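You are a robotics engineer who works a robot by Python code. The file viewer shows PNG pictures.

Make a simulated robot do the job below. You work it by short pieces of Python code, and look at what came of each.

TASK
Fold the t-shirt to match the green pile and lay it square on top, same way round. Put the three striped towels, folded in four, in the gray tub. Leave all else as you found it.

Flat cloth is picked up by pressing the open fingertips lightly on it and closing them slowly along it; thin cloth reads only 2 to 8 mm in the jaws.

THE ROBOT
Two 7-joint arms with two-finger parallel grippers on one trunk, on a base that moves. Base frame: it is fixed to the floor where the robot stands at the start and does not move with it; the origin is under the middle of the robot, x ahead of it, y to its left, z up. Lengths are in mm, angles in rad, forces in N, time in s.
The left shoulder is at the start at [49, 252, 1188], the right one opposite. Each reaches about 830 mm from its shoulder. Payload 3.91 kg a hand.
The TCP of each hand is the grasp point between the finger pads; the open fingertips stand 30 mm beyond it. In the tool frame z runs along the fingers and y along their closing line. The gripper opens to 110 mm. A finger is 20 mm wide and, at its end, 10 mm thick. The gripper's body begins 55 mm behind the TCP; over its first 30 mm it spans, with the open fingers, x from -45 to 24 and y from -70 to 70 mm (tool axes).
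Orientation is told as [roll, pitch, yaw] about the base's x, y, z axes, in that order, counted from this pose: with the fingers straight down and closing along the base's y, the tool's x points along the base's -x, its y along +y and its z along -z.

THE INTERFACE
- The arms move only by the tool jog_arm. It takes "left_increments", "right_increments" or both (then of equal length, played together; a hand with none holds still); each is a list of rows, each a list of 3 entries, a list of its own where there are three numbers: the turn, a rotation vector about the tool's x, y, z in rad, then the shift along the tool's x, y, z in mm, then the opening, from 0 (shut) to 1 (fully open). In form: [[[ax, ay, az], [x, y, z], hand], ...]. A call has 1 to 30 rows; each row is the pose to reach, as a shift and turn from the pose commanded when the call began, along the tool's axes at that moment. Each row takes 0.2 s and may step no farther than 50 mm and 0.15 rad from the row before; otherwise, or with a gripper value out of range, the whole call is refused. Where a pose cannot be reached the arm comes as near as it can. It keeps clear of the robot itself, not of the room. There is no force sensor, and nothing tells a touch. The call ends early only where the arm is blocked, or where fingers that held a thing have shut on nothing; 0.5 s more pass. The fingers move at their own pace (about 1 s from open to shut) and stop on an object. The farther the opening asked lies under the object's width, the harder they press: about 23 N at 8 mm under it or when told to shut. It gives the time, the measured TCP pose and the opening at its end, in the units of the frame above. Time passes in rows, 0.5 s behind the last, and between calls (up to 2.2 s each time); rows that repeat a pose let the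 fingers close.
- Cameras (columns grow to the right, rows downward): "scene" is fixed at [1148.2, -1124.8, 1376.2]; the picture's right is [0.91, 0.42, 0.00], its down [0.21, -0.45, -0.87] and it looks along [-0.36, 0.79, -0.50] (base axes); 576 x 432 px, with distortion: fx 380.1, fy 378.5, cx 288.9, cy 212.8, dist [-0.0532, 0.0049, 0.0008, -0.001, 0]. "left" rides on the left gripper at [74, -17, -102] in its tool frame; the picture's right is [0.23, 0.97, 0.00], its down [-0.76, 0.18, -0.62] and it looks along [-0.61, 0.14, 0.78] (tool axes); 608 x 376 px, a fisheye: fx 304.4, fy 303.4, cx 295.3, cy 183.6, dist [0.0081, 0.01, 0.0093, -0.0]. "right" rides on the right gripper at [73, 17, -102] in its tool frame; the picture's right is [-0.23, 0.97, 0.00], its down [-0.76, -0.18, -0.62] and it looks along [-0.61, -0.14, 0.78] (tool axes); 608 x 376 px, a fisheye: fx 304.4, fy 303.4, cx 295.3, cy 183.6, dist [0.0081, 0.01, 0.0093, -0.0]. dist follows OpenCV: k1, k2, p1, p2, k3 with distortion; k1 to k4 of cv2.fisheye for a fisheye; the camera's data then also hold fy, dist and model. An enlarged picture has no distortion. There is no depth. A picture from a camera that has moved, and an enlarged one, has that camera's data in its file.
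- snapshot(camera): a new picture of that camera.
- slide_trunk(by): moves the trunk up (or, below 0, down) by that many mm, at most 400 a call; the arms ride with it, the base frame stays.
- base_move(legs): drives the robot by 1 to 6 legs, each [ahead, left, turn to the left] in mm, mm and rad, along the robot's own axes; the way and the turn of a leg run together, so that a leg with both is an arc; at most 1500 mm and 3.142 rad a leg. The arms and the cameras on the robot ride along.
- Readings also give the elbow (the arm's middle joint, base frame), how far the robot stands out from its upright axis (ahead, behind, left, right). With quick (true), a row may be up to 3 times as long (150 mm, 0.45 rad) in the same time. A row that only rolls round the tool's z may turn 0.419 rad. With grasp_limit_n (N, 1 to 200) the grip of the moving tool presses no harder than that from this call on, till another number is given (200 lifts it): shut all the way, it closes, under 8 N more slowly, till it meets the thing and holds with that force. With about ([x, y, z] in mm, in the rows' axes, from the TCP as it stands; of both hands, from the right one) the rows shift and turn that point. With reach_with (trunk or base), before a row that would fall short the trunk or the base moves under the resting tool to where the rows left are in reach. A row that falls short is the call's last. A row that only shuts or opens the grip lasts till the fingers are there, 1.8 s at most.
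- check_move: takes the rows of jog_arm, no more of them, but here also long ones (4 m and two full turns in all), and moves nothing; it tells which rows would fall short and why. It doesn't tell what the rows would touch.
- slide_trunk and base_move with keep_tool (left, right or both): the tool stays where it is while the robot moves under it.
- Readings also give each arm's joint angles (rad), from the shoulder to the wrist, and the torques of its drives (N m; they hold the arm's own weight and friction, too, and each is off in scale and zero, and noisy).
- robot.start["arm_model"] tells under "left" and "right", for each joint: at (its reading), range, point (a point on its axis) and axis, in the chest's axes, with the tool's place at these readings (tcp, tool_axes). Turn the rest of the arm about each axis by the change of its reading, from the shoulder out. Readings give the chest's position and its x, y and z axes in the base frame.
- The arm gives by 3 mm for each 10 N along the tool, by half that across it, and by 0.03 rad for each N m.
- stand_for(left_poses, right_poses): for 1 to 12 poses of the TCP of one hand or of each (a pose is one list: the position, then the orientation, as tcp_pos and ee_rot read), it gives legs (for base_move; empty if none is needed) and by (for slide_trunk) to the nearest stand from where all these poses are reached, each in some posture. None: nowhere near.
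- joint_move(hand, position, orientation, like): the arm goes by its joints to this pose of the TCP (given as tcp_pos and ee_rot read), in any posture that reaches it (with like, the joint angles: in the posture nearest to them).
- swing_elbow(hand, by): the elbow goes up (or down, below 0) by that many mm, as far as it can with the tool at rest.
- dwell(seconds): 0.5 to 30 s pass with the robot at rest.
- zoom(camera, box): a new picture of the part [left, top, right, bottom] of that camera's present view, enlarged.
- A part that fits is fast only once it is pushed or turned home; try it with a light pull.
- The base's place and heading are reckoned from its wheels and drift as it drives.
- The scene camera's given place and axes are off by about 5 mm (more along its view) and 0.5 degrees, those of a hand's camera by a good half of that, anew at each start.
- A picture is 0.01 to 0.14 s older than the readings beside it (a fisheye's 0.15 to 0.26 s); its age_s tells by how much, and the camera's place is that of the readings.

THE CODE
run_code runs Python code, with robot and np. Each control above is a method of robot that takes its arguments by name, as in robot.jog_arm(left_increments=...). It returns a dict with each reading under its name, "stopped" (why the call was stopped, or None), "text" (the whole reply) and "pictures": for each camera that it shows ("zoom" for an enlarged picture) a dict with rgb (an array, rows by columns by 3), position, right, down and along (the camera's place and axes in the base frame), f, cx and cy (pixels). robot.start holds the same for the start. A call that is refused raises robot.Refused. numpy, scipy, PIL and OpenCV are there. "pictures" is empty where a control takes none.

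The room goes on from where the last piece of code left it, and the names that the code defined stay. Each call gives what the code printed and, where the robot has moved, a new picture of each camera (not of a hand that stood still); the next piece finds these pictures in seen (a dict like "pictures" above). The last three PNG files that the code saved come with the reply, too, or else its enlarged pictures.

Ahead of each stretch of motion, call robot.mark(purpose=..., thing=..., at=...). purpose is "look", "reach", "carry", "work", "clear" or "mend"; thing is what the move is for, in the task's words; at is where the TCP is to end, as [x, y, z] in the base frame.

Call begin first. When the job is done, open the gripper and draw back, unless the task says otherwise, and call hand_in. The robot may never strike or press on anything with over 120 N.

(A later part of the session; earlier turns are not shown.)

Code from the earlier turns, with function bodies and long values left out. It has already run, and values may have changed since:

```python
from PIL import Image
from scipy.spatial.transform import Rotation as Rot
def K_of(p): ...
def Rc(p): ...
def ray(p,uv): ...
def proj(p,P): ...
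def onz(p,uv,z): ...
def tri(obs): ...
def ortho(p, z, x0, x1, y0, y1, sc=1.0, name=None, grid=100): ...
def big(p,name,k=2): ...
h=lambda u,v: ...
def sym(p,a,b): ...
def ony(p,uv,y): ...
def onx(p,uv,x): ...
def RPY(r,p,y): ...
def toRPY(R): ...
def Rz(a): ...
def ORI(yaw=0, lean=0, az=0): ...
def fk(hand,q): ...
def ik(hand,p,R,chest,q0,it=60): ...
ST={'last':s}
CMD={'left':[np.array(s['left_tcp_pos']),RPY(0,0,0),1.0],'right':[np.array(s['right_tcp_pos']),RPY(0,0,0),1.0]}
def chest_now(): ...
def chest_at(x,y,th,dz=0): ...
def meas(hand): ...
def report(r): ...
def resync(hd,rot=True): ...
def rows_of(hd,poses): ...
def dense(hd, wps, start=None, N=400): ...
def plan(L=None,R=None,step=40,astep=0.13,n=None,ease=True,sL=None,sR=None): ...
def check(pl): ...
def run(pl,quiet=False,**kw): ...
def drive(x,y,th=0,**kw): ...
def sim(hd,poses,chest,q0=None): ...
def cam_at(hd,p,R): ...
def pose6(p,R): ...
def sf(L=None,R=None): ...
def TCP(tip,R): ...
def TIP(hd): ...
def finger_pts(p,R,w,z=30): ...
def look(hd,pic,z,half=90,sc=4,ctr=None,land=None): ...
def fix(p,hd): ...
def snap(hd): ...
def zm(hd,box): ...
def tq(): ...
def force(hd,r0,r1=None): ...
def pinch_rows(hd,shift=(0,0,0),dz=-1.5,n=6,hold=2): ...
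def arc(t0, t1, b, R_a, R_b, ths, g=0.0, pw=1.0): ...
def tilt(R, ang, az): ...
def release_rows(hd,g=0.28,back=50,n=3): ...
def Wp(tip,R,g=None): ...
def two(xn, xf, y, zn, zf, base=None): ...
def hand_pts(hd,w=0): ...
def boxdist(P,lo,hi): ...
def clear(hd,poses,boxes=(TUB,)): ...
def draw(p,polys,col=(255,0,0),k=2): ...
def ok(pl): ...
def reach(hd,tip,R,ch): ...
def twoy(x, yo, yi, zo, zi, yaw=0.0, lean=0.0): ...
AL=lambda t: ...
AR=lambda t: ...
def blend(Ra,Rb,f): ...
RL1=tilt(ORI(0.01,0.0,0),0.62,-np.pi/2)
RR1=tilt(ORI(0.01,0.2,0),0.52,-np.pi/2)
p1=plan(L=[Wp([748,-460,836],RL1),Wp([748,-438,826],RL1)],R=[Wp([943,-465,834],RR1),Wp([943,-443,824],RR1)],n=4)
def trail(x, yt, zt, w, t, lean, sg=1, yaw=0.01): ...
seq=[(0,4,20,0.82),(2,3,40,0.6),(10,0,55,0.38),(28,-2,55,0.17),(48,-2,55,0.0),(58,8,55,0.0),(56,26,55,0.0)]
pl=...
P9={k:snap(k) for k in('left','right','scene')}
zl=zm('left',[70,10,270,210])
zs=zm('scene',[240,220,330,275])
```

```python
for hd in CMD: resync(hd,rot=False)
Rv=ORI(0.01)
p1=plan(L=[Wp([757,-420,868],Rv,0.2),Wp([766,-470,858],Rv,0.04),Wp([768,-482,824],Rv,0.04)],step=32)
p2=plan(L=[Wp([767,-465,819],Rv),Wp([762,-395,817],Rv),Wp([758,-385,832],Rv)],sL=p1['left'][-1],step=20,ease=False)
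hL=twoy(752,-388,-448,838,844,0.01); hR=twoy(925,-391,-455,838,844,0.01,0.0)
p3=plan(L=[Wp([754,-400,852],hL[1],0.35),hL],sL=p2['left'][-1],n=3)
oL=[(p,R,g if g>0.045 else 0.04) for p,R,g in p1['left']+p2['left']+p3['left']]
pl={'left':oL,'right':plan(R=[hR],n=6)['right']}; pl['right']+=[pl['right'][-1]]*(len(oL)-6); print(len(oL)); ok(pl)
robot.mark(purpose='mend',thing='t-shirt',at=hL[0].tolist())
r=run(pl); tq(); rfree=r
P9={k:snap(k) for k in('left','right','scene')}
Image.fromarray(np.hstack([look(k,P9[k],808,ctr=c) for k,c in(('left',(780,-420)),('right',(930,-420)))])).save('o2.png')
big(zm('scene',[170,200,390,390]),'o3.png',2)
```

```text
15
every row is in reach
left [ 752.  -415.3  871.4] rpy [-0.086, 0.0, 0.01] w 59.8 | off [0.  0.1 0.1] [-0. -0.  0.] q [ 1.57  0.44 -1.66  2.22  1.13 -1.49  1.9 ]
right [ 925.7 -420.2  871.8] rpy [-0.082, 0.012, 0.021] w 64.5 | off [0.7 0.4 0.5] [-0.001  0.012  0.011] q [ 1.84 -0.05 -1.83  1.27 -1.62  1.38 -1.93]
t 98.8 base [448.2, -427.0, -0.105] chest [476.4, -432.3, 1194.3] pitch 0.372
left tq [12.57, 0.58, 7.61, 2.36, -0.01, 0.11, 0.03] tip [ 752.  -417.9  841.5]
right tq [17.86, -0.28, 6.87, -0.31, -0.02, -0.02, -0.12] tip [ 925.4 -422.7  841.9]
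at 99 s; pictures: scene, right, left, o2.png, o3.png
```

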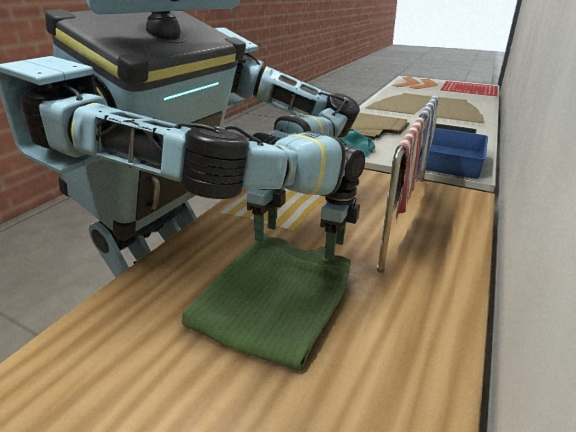

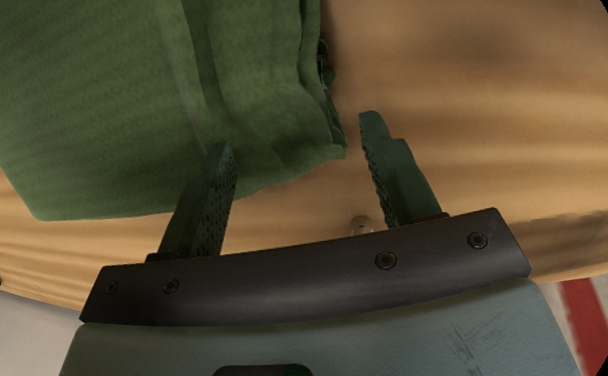

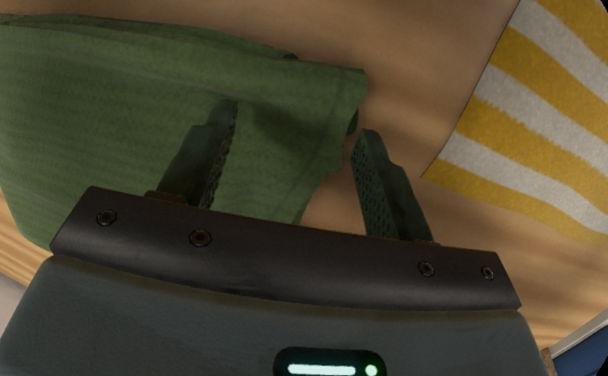

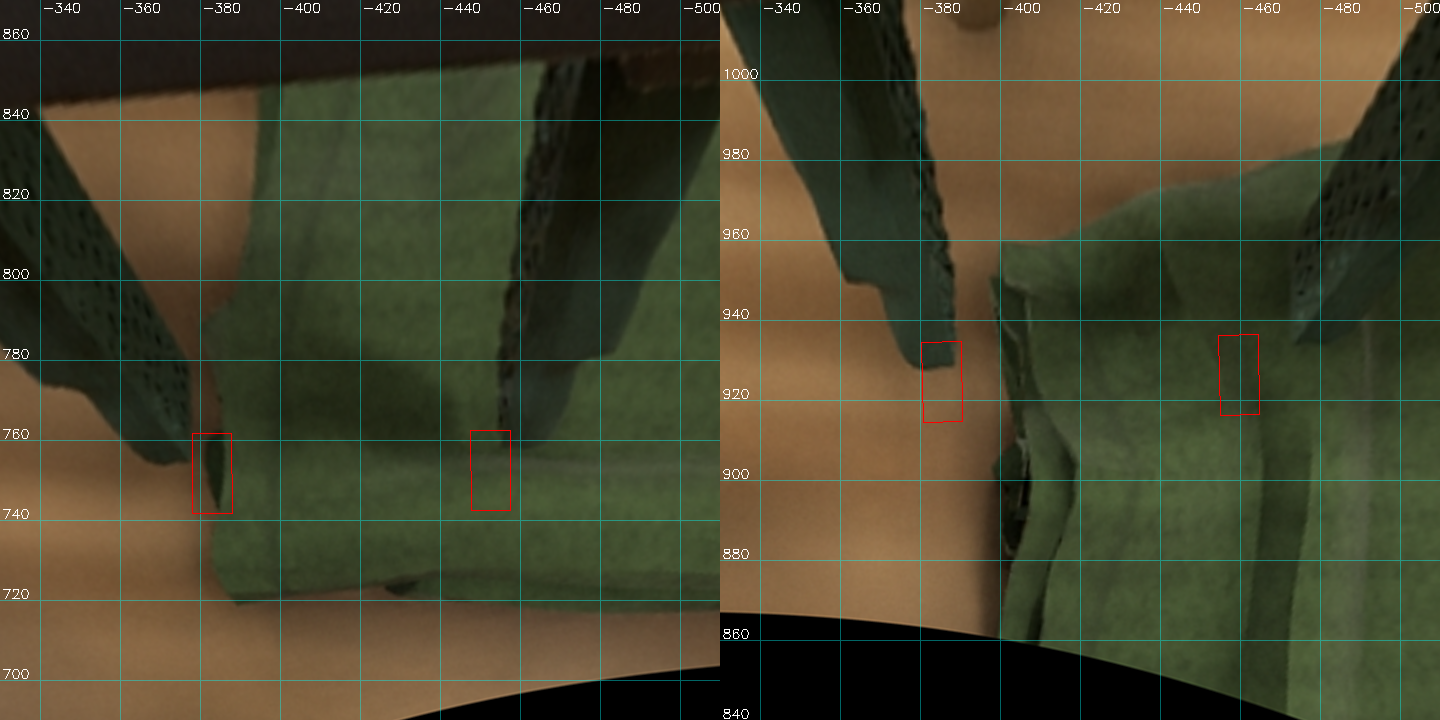

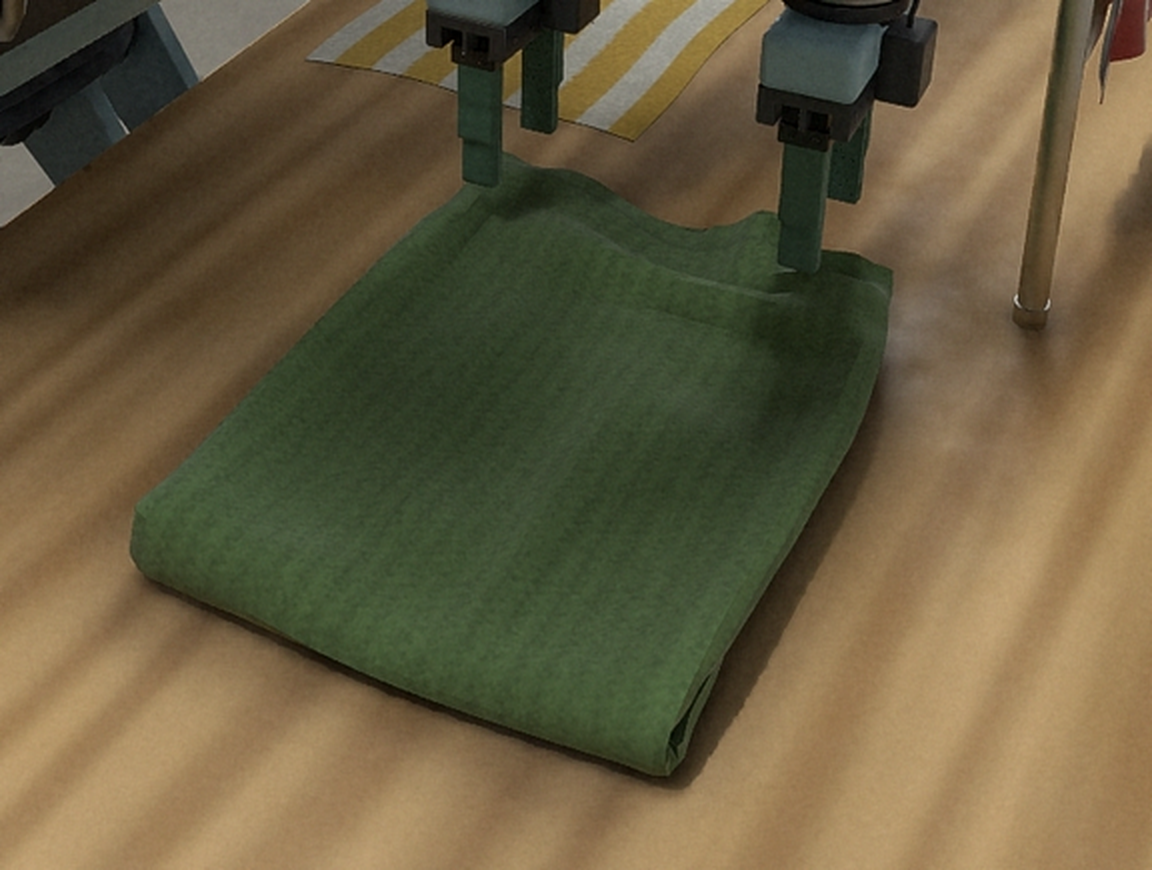

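```python
for hd in CMD: resync(hd,rot=False)
CMD['right'][1]=Rot.from_rotvec([0,0.008,0.008]).as_matrix()@CMD['right'][1]
GL=dict(x=753,yo=-377,yi=-447,zt=798.0); GR=dict(x=925,yo=-391,yi=-457,zt=796.0)
def gp(G,w=None,dz=0,d=6.0):
    sg=np.sign(G['yo']-G['yi']); yo=G['yo'] if w is None else G['yi']+sg*w
    return twoy(G['x'],yo,G['yi'],G['zt']+dz,G['zt']+dz+d,G.get('yaw',0.01),G.get('lean',0.0))
pl={'left':[gp(GL,dz=z) for z in(26,10,0)],'right':[gp(GR,dz=z) for z in(26,10,0)]}
ok(pl)
robot.mark(purpose='reach',thing='t-shirt',at=pl['right'][-1][0].tolist())
r=run(pl); tq(); print(force('left',rfree),force('right',rfree))
```

```text
every row is in reach
left [ 753.4 -409.3  833. ] rpy [-0.082, 0.002, 0.01] w 69.8 | off [0.4 0.5 1.7] [-0.007  0.002  0.   ] q [ 1.51  0.46 -1.72  2.16  1.04 -1.44  1.86]
right [ 924.6 -421.4  832.2] rpy [-0.091, -0.002, 0.014] w 64.8 | off [-0.4  0.2  2.9] [-0.012 -0.002  0.004] q [ 1.77 -0.07 -1.87  1.21 -1.67  1.32 -1.93]
t 99.8 base [448.1, -427.0, -0.105] chest [475.5, -431.8, 1194.6] pitch 0.37
left tq [10.51, 0.87, 5.38, 2.11, 0.25, -0.02, 0.0] tip [ 753.4 -411.8  803.1]
right tq [14.09, -1.76, 4.8, -0.5, 0.16, -0.2, -0.1] tip [ 924.7 -424.1  802.3]
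[ 1.3 -0.4  6. ] [ 0.8 -1.2  7.9]
at 100 s; pictures: scene, right, left
```

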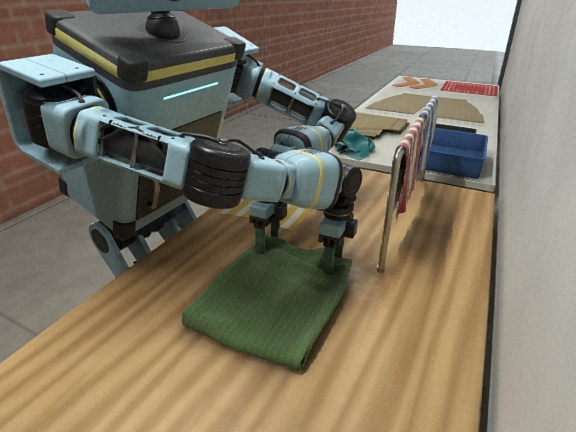

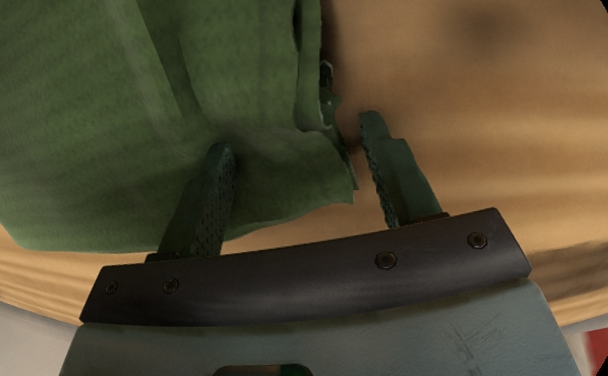

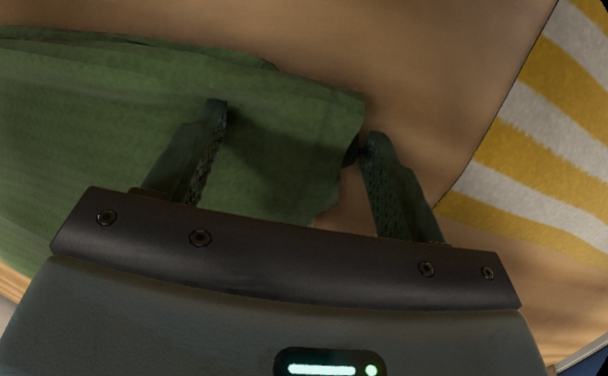

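```python
GL['zt']=796.8; GR['zt']=795.2
def close_rows(G,ws,d):
    o=[gp(G,d=d)]+[gp(G,w=w,d=min(d,0.24*(w+10))) for w in ws]
    return o+[(o[-1][0],o[-1][1],0.0)]*2
pl={'left':close_rows(GL,[63,56,49,42,35,28,21,14],7.2),'right':close_rows(GR,[60,54,48,42,35,28,21,14],7.2)}
robot.mark(purpose='work',thing='t-shirt',at=pl['right'][-1][0].tolist())
r=run(pl); tq(); print(force('left',rfree),force('right',rfree))
big(zm('left',[200,30,400,230]),'o1.png',1); big(zm('right',[200,30,400,230]),'o2.png',1); big(zm('scene',[230,210,370,310]),'o3.png',2)
```

```text
left [ 752.9 -432.   833.3] rpy [-0.246, 0.0, 0.011] w 9.0 | off [-0.   0.8  3.3] [-0.004 -0.     0.001] q [ 1.47  0.48 -1.69  2.17  0.97 -1.3   1.85]
right [ 924.3 -441.6  832.8] rpy [-0.246, -0.002, 0.009] w 7.4 | off [-0.6  1.2  4.4] [-0.004 -0.002 -0.001] q [ 1.8  -0.11 -1.92  1.18 -1.67  1.43 -1.91]
t 102.7 base [448.1, -427.0, -0.105] chest [475.7, -432.0, 1193.8] pitch 0.372
left tq [10.04, 0.73, 4.97, 1.81, 0.2, 0.13, 0.02] tip [ 753.  -439.3  804.2]
right tq [13.32, -0.95, 4.02, -1.18, -0.14, -0.57, -0.18] tip [ 924.4 -448.9  803.7]
[1.3 1.6 8.1] [-1.1 -0.3 11.2]
at 103 s; pictures: scene, right, left, o1.png, o2.png, o3.png
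```

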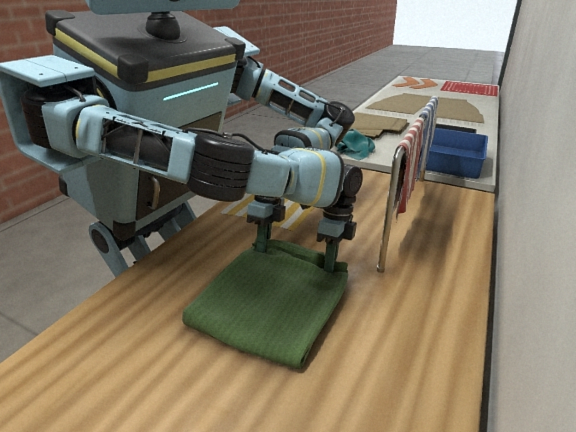

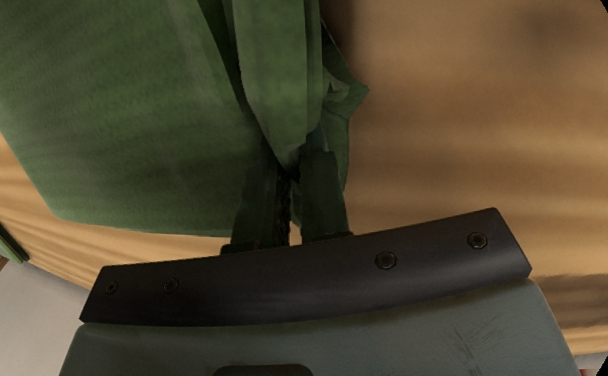

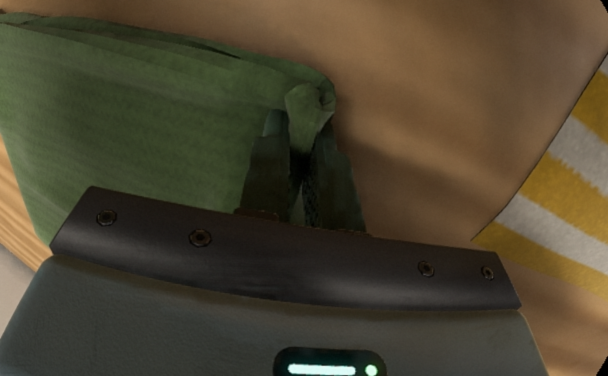

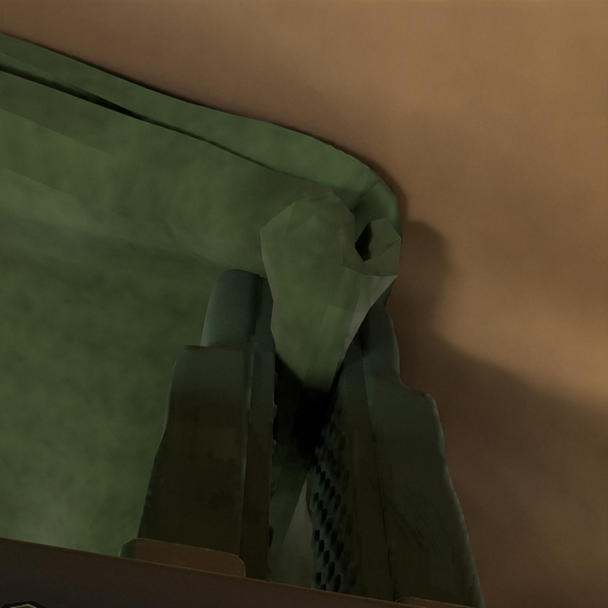

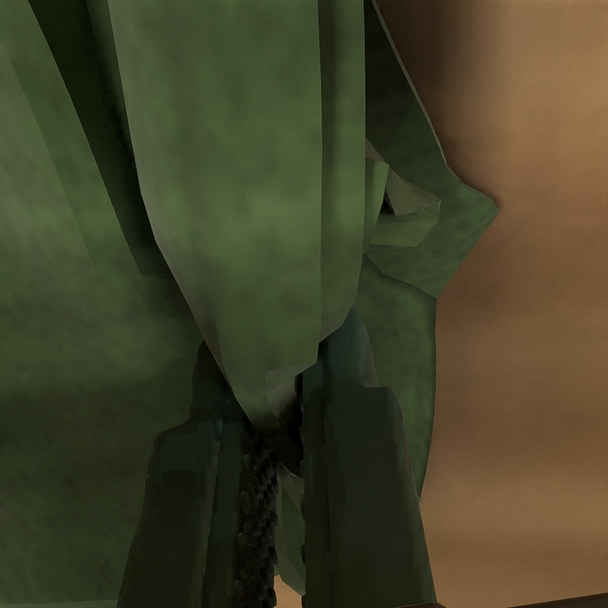

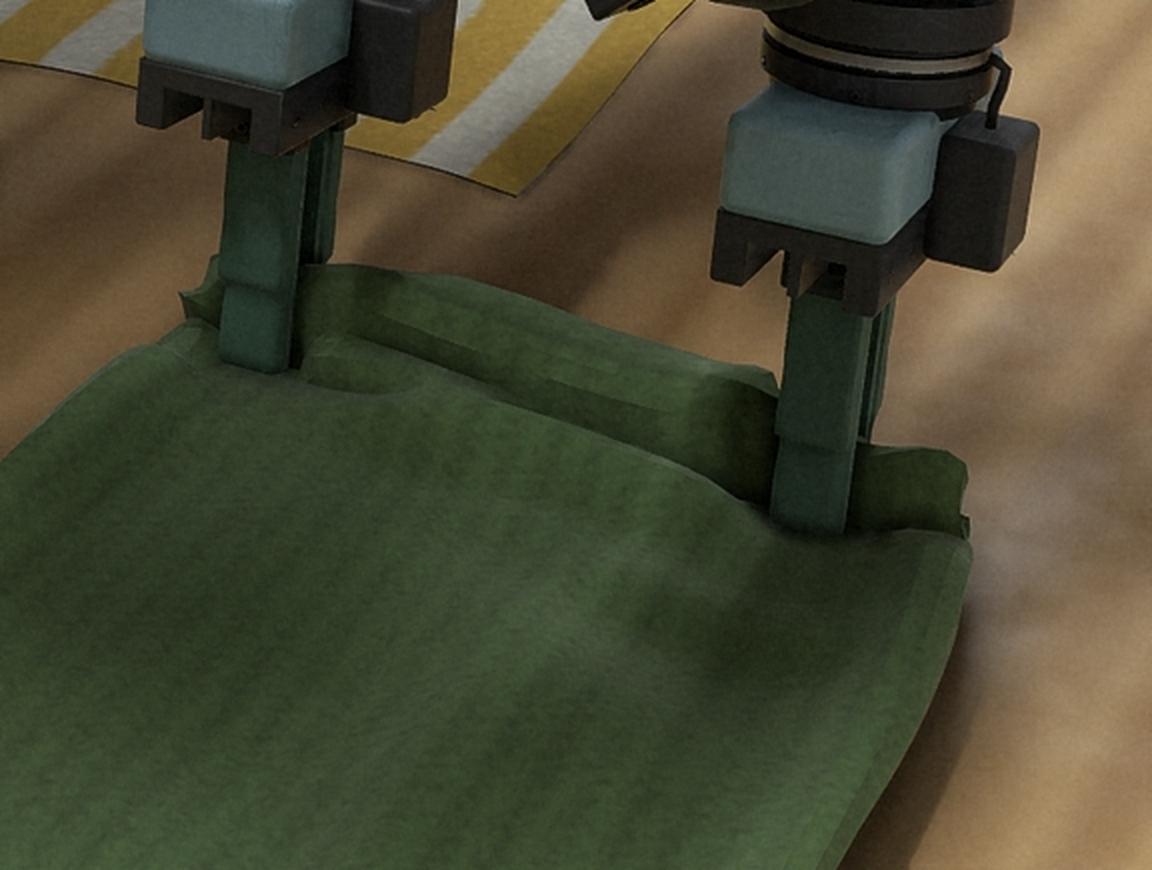

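```python
for hd in CMD: resync(hd,rot=False)
def lev(x,yo,yi,z,d=1.0): return twoy(x,yo,yi,z,z+d,0.01)
pl={'left':[twoy(753,-425,-447,803,810,0.01),twoy(753,-400,-447,806,813,0.01),twoy(754,-385,-449,816,821,0.01),lev(755,-395,-453,832),lev(755,-410,-458,836)],
    'right':[twoy(924,-434,-456,803,810,0.01),twoy(924,-410,-456,806,813,0.01),twoy(921,-395,-458,816,821,0.01),lev(914,-403,-461,832),lev(910,-417,-464,836)]}
ok(pl)
robot.mark(purpose='mend',thing='t-shirt',at=pl['right'][-1][0].tolist())
r=run(pl); tq(); rfree=r
P9={k:snap(k) for k in('left','right','scene')}
Image.fromarray(np.hstack([look(k,P9[k],808,ctr=c) for k,c in(('left',(780,-420)),('right',(930,-420)))])).save('o2.png')
big(zm('scene',[230,210,370,310]),'o3.png',2)
```

```text
every row is in reach
left [ 754.8 -434.5  863.4] rpy [-0.016, -0.002, 0.012] w 48.0 | off [-0.2 -1.  -3.2] [ 0.001 -0.002  0.002] q [ 1.57  0.34 -1.67  2.12  1.15 -1.56  1.91]
right [ 910.3 -441.1  862.8] rpy [-0.021, 0.003, 0.009] w 46.5 | off [ 0.3 -1.1 -3.8] [-0.003  0.003 -0.001] q [ 1.83  0.07 -1.83  1.43 -1.66  1.31 -1.86]
t 104.3 base [448.2, -426.9, -0.105] chest [476.7, -432.0, 1193.6] pitch 0.373
left tq [12.88, -0.14, 7.41, 2.31, -0.04, 0.13, -0.01] tip [ 754.9 -435.   833.4]
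right tq [17.02, -1.16, 7.43, -0.39, 0.03, 0.03, -0.2] tip [ 910.2 -441.7  832.8]
at 104 s; pictures: scene, right, left, o2.png, o3.png
```

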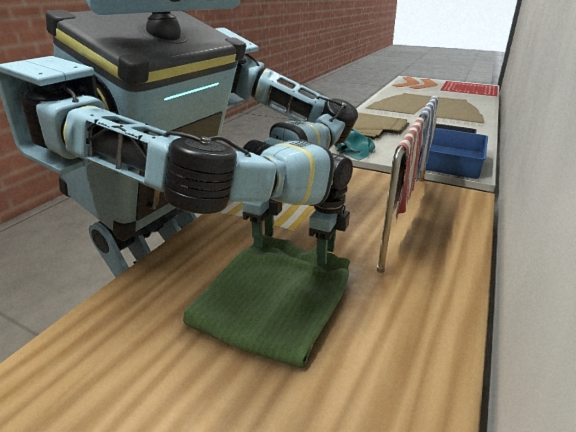

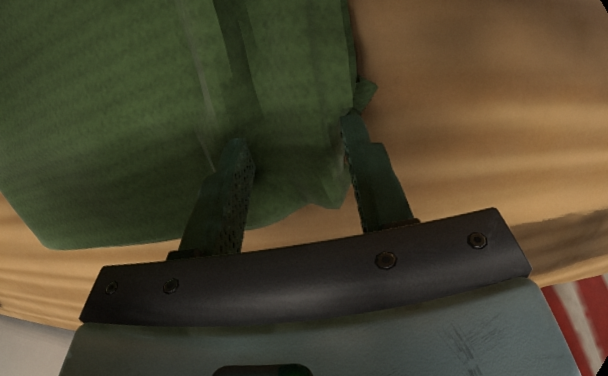

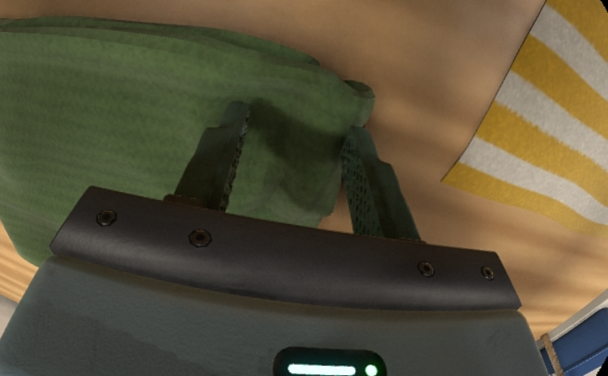

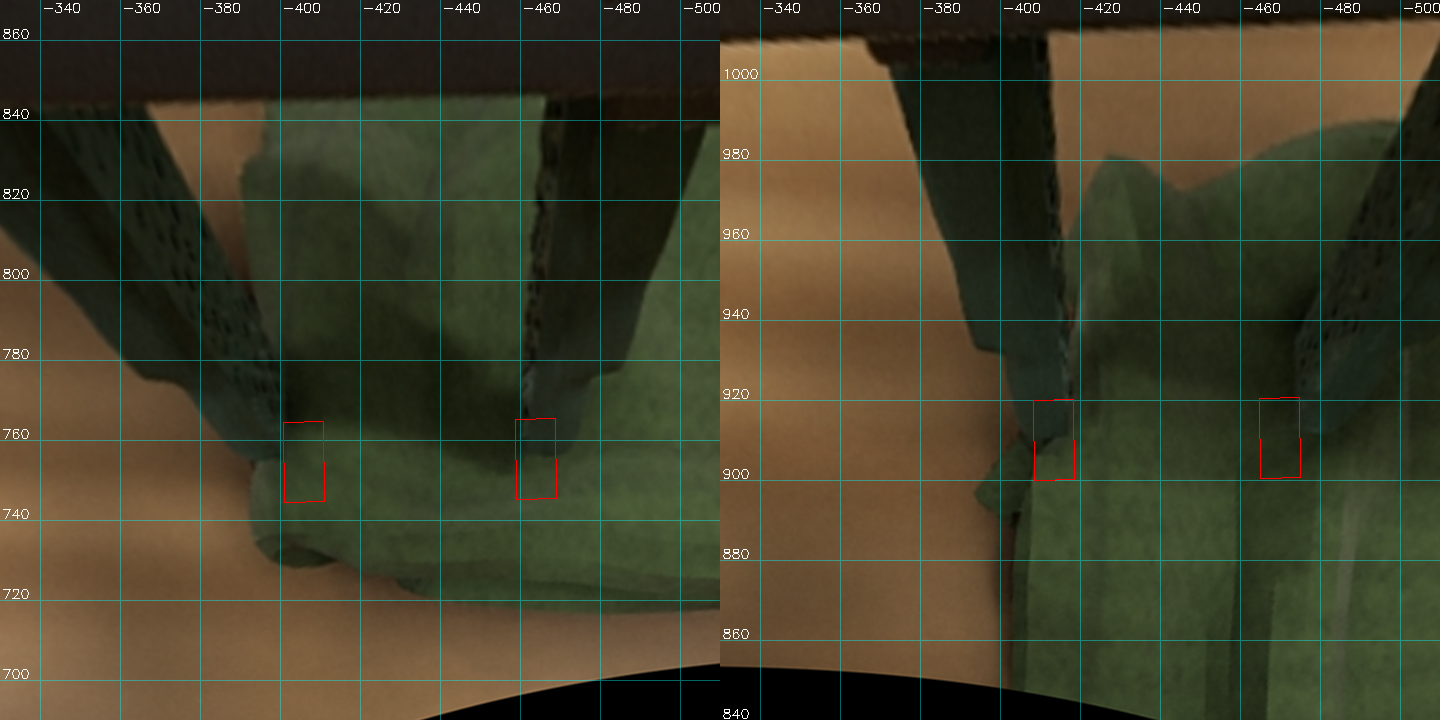

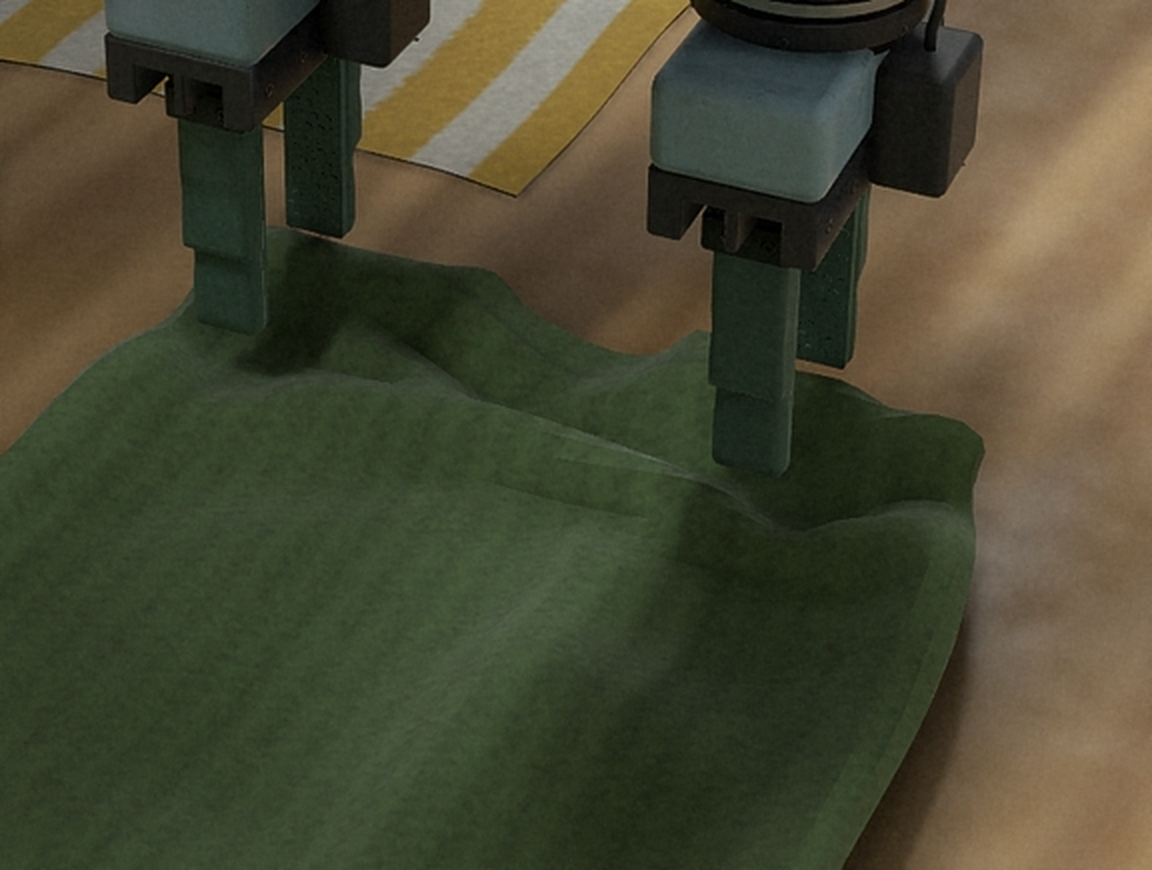

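```python
for hd in CMD: resync(hd,rot=False)
GL=dict(x=754,yo=-424,yi=-474,zt=801.0); GR=dict(x=909,yo=-424,yi=-474,zt=800.0)
pl={'left':[gp(GL,dz=z,d=0.2) for z in(26,12,0)],'right':[gp(GR,dz=z,d=0.2) for z in(26,12,0)]}
r=run(pl); tq(); print(force('left',rfree),force('right',rfree))
for hd in CMD: print(hd,(np.array(r[hd+'_joint torques'])-rfree[hd+'_joint torques']).round(2))
```

```text
left [ 754.9 -448.9  836.5] rpy [-0.007, -0.005, 0.012] w 49.0 | off [0.9 0.  5.4] [-0.004 -0.005  0.002] q [ 1.54  0.29 -1.71  2.04  1.1  -1.52  1.9 ]
right [ 908.8 -449.1  835.2] rpy [-0.012, -0.002, 0.009] w 49.6 | off [-0.2 -0.2  5.1] [-0.009 -0.002 -0.001] q [ 1.78  0.08 -1.86  1.41 -1.7   1.26 -1.87]
t 105.5 base [448.2, -427.0, -0.105] chest [475.4, -432.0, 1194.4] pitch 0.37
left tq [9.15, -0.16, 3.31, 1.38, 0.42, 0.4, 0.08] tip [ 755.1 -449.1  806.5]
right tq [12.0, -1.38, 3.88, 0.0, 0.05, -0.55, -0.1] tip [ 908.9 -449.5  805.2]
[ 2.4  0.7 12.2] [-0.5 -2.2 12.9]
left [-3.73 -0.02 -4.1  -0.93  0.46  0.27  0.09]
right [-5.02 -0.22 -3.55  0.39  0.02 -0.58  0.1 ]
at 106 s; pictures: scene, right, left
```

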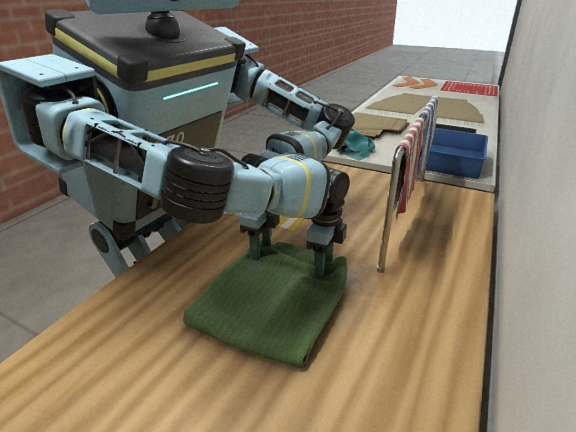

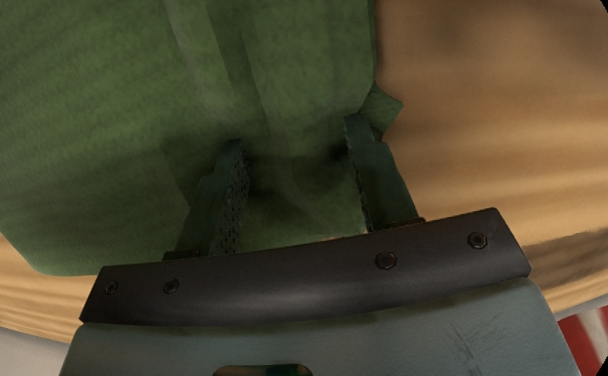

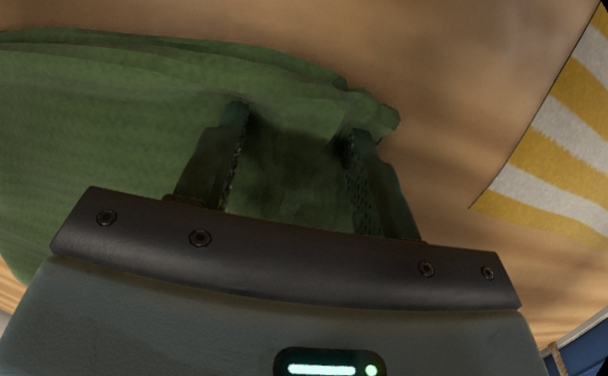

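```python
def wrench(hd,r0,r1=None):
    r1=r1 or ST['last']; q=r1[hd+'_joint angles']; t,Rt,pts,axs=fk(hd,q); t=t+30*Rt[:,2]; cR=np.array(r1['chest axes']).T
    J=np.c_[np.cross(axs,t-pts)/1000@cR.T,(axs@cR.T)[:,:2]]; d=np.array(r1[hd+'_joint torques'])-np.array(r0[hd+'_joint torques'])
    w=np.array([1,1,1,1,4,4,4.]); A=np.vstack([J*w[:,None],np.diag([.15,.15,0,0,0])]); return np.linalg.lstsq(A,np.r_[-d*w,np.zeros(5)],rcond=None)[0].round(2)
print(wrench('left',rfree),wrench('right',rfree))
def sym_rows(G,ws,d):
    c=(G['yo']+G['yi'])/2; sg=np.sign(G['yo']-G['yi'])
    o=[twoy(G['x'],c+sg*w/2,c-sg*w/2,G['zt']-d/2,G['zt']+d/2,G.get('yaw',0.01),G.get('lean',0)) for w in ws]
    return o+[(o[-1][0],o[-1][1],0.0)]*2
ws=[50,44,38,32,26,20,14]
pl={'left':sym_rows(GL,ws,1.3),'right':sym_rows(GR,ws,1.8)}
robot.mark(purpose='work',thing='t-shirt',at=pl['right'][-1][0].tolist())
r=run(pl); tq(); print(wrench('left',rfree),wrench('right',rfree))
big(zm('left',[200,30,400,230]),'o1.png',1); big(zm('right',[200,30,400,230]),'o2.png',1); big(zm('scene',[230,210,370,310]),'o3.png',2)
```

```text
[ 2.300e+00  1.320e+00  1.231e+01 -1.700e-01  1.000e-02] [ 1.61 -0.57 12.19 -0.38  0.52]
left [ 754.3 -446.5  836.5] rpy [-0.053, -0.005, 0.014] w 6.8 | off [0.3 0.9 5.3] [ 0.001 -0.005  0.004] q [ 1.52  0.32 -1.71  2.06  1.07 -1.48  1.9 ]
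right [ 908.6 -445.1  835. ] rpy [-0.073, 0.0, 0.01] w 8.7 | off [-0.4  1.7  4.7] [0.002 0.    0.   ] q [ 1.78  0.03 -1.87  1.37 -1.69  1.31 -1.87]
t 112.2 base [448.2, -426.9, -0.105] chest [475.4, -431.6, 1194.2] pitch 0.371
left tq [9.36, 0.06, 3.83, 0.41, -0.05, 0.31, -0.01] tip [ 754.5 -448.1  806.5]
right tq [13.19, 0.96, 3.11, -0.88, -0.33, 0.41, -0.15] tip [ 908.6 -447.3  805.1]
[ 0.47  2.44 13.49 -0.21  0.08] [ 0.33  3.24 10.63 -0.05  0.34]
at 112 s; pictures: scene, right, left, o1.png, o2.png, o3.png
```

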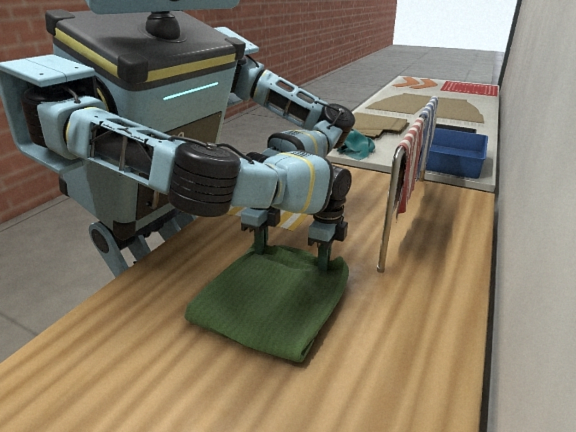

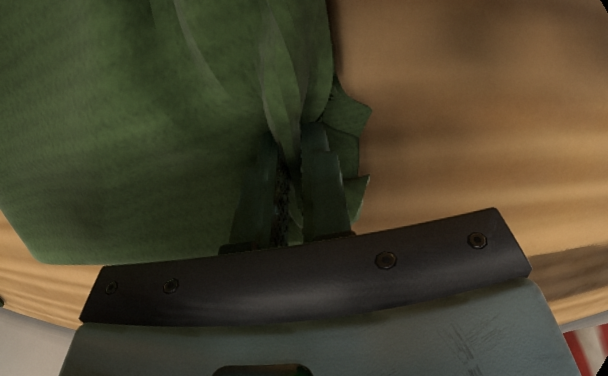

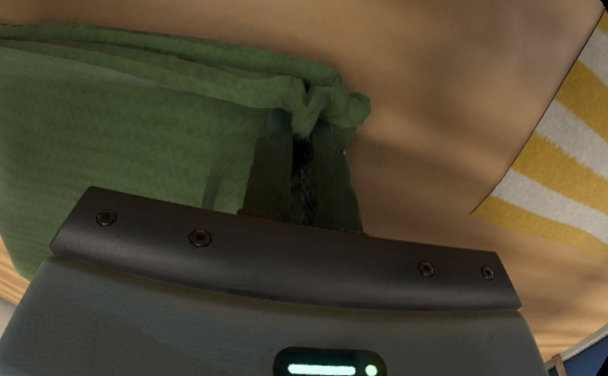

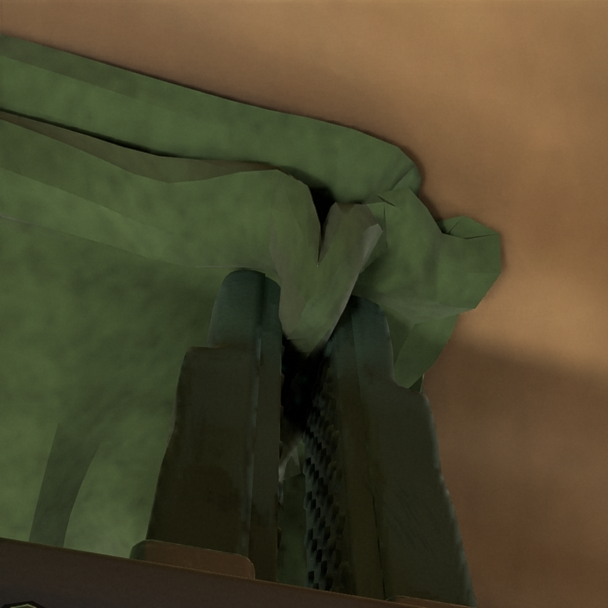

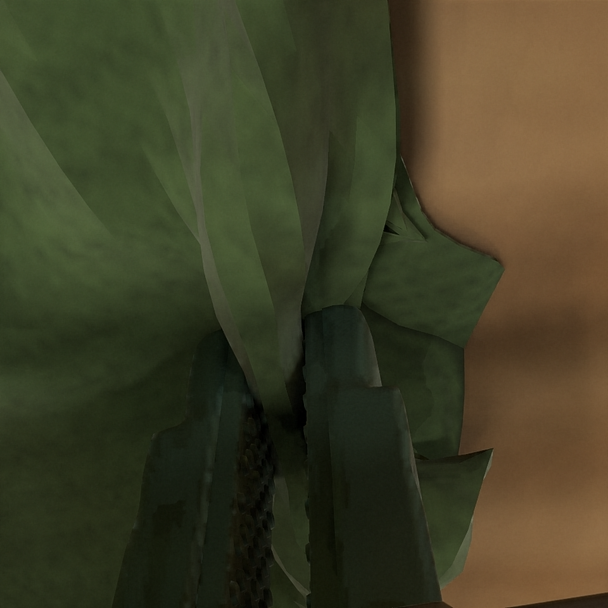

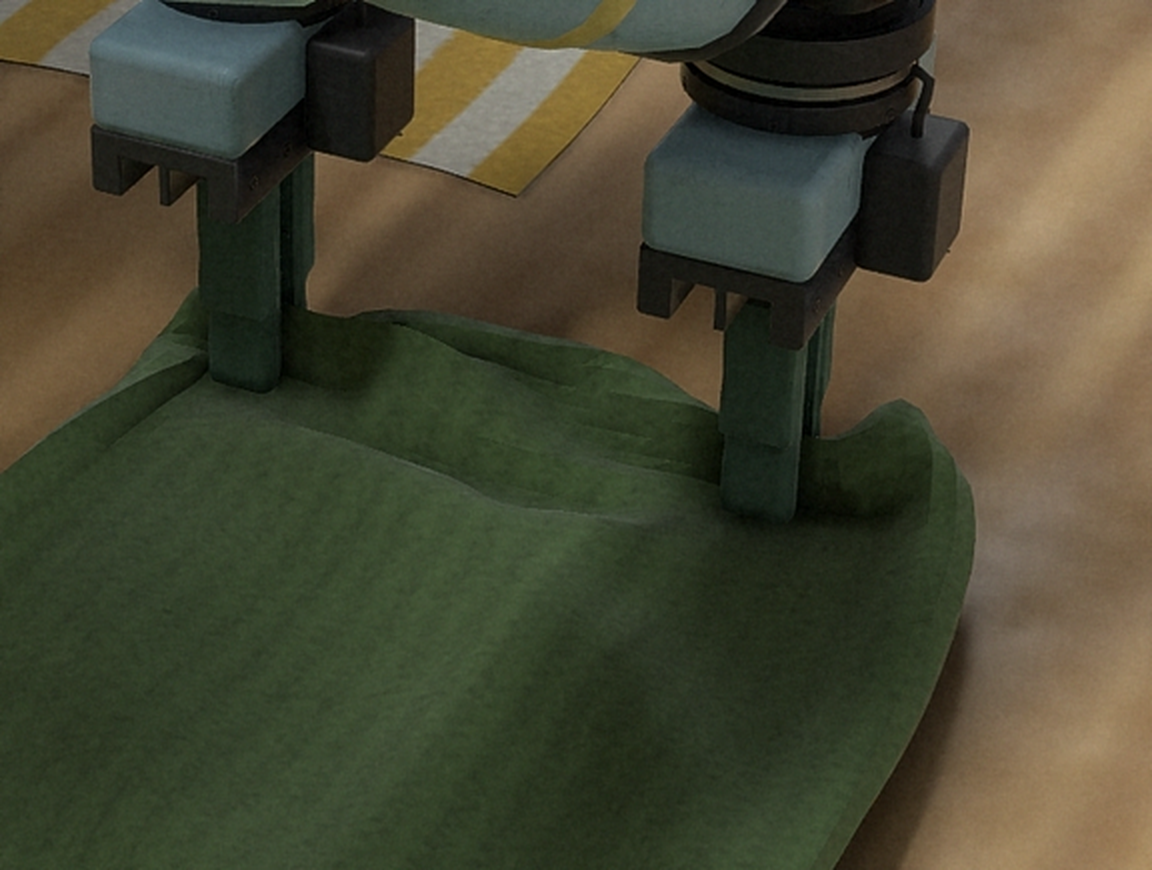

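```python
pl={'left':[twoy(754,-438,-456,808,809,0.01),twoy(754,-418,-462,818,821,0.01),twoy(754,-395,-472,828,833,0.01),twoy(754,-380,-478,830,837,0.01)],
    'right':[twoy(909,-437,-456,807,808,0.01),twoy(908,-418,-462,817,820,0.01),twoy(906,-397,-472,827,832,0.01),twoy(904,-382,-478,829,836,0.01)]}
ok(pl)
robot.mark(purpose='mend',thing='t-shirt',at=pl['right'][-1][0].tolist())
r=run(pl); tq(); rfree=r
P9={k:snap(k) for k in('left','right','scene')}
Image.fromarray(np.hstack([look(k,P9[k],806,ctr=c) for k,c in(('left',(780,-420)),('right',(930,-420)))])).save('o1.png')
Image.fromarray(np.hstack([zm('left',[240,20,420,200])['rgb'],zm('right',[240,20,420,200])['rgb']])).save('o2.png')
big(zm('scene',[170,200,390,390]),'o3.png',2)
```

```text
every row is in reach
left [ 754.8 -426.7  863.5] rpy [-0.061, 0.003, 0.014] w 97.7 | off [ 0.8  0.4 -0.3] [0.004 0.003 0.004] q [ 1.56  0.39 -1.66  2.16  1.13 -1.52  1.9 ]
right [ 904.  -428.4  861.2] rpy [-0.071, -0.002, 0.009] w 95.8 | off [ 0.  -0.4 -1.6] [-0.005 -0.002 -0.001] q [ 1.83  0.01 -1.84  1.4  -1.66  1.35 -1.83]
t 114.0 base [448.2, -426.9, -0.105] chest [476.5, -432.2, 1194.2] pitch 0.372
left tq [12.71, -0.72, 7.51, 2.06, 0.04, 0.1, 0.03] tip [ 754.7 -428.5  833.6]
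right tq [16.82, -1.24, 7.05, -0.74, -0.13, -0.05, -0.16] tip [ 904.1 -430.5  831.3]
at 114 s; pictures: scene, right, left, o1.png, o2.png, o3.png
```

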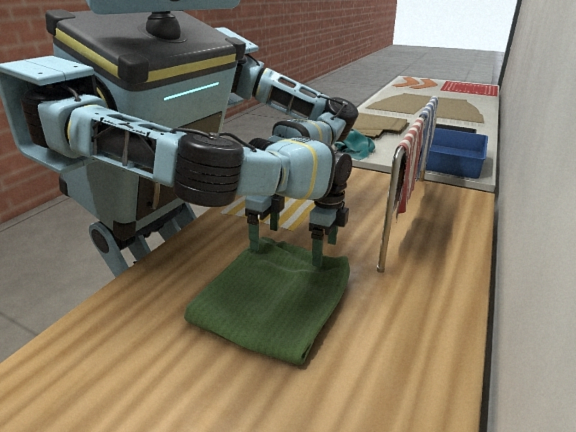

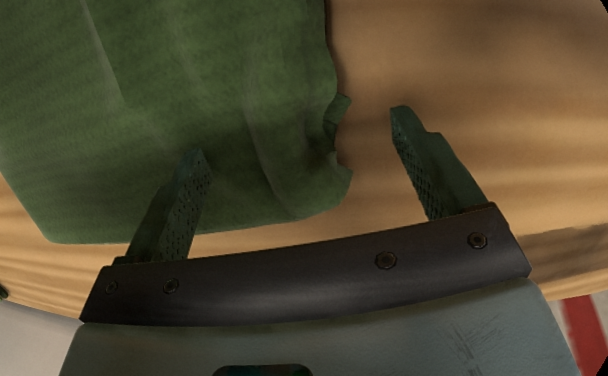

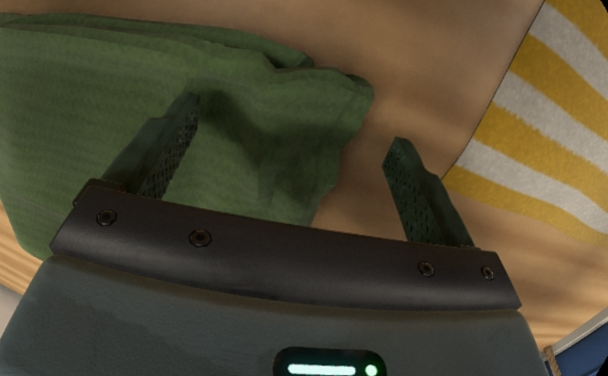

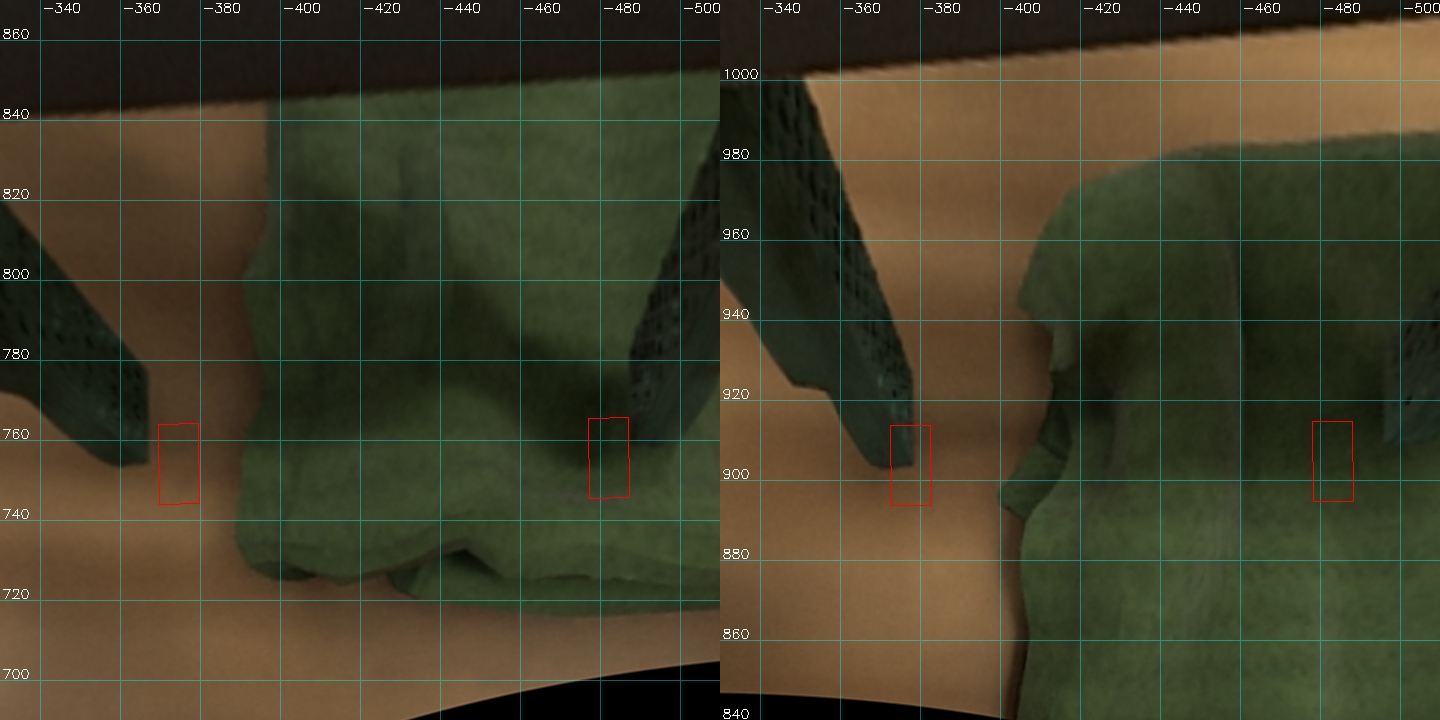

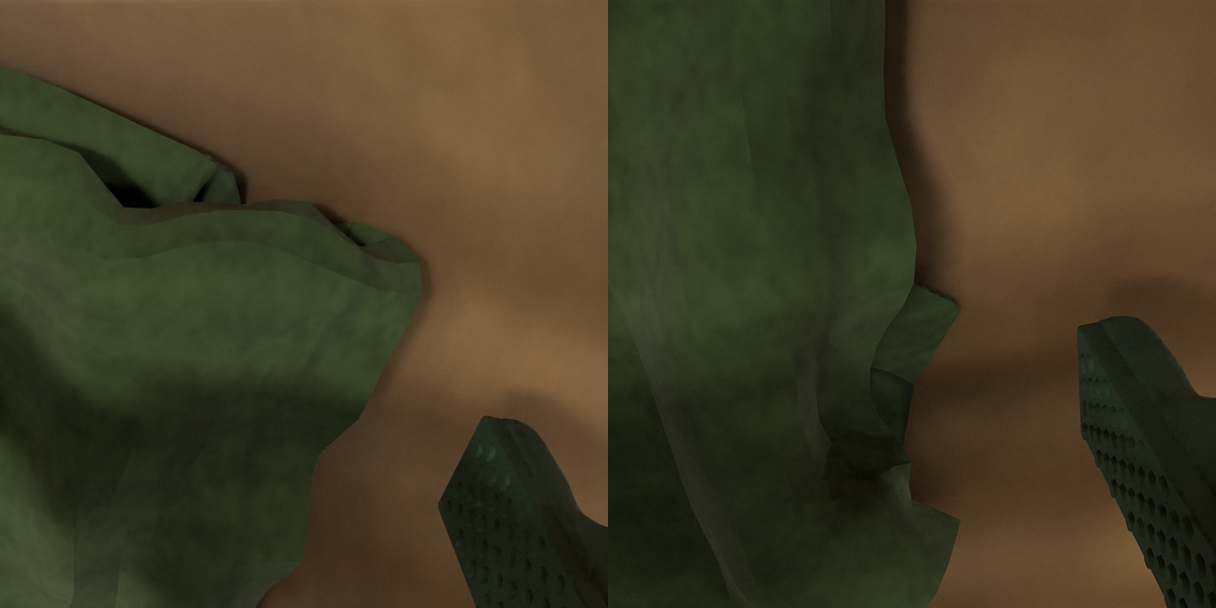

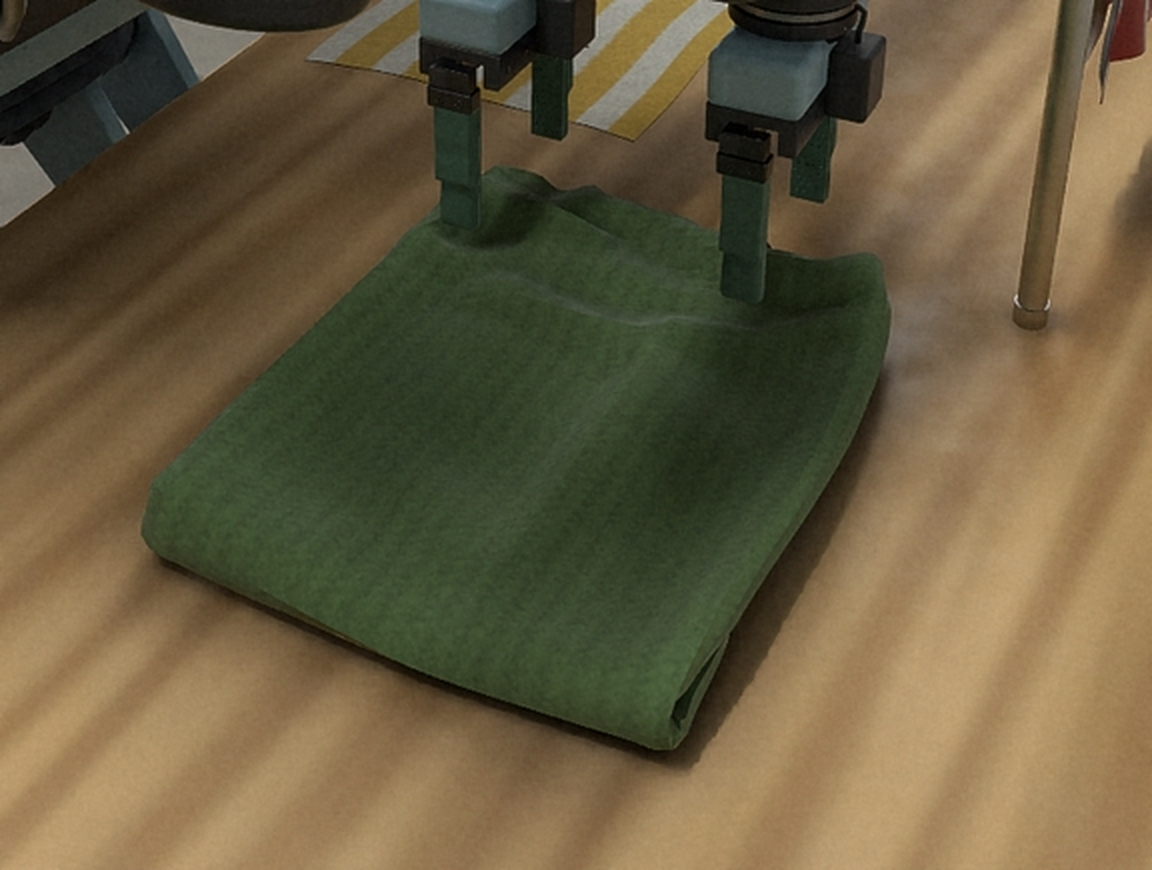

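```python
Image.fromarray(np.hstack([ortho(P9['scene'],zz,660,1060,-800,-330,1.6,grid=50) for zz in(808,820)])).save('o1.png')
Image.fromarray(np.hstack([ortho(P9[k],815,660,1060,-800,-330,1.6,grid=50) for k in('left','right')])).save('o2.png')
```

```text
at 114 s; pictures: o1.png, o2.png
```

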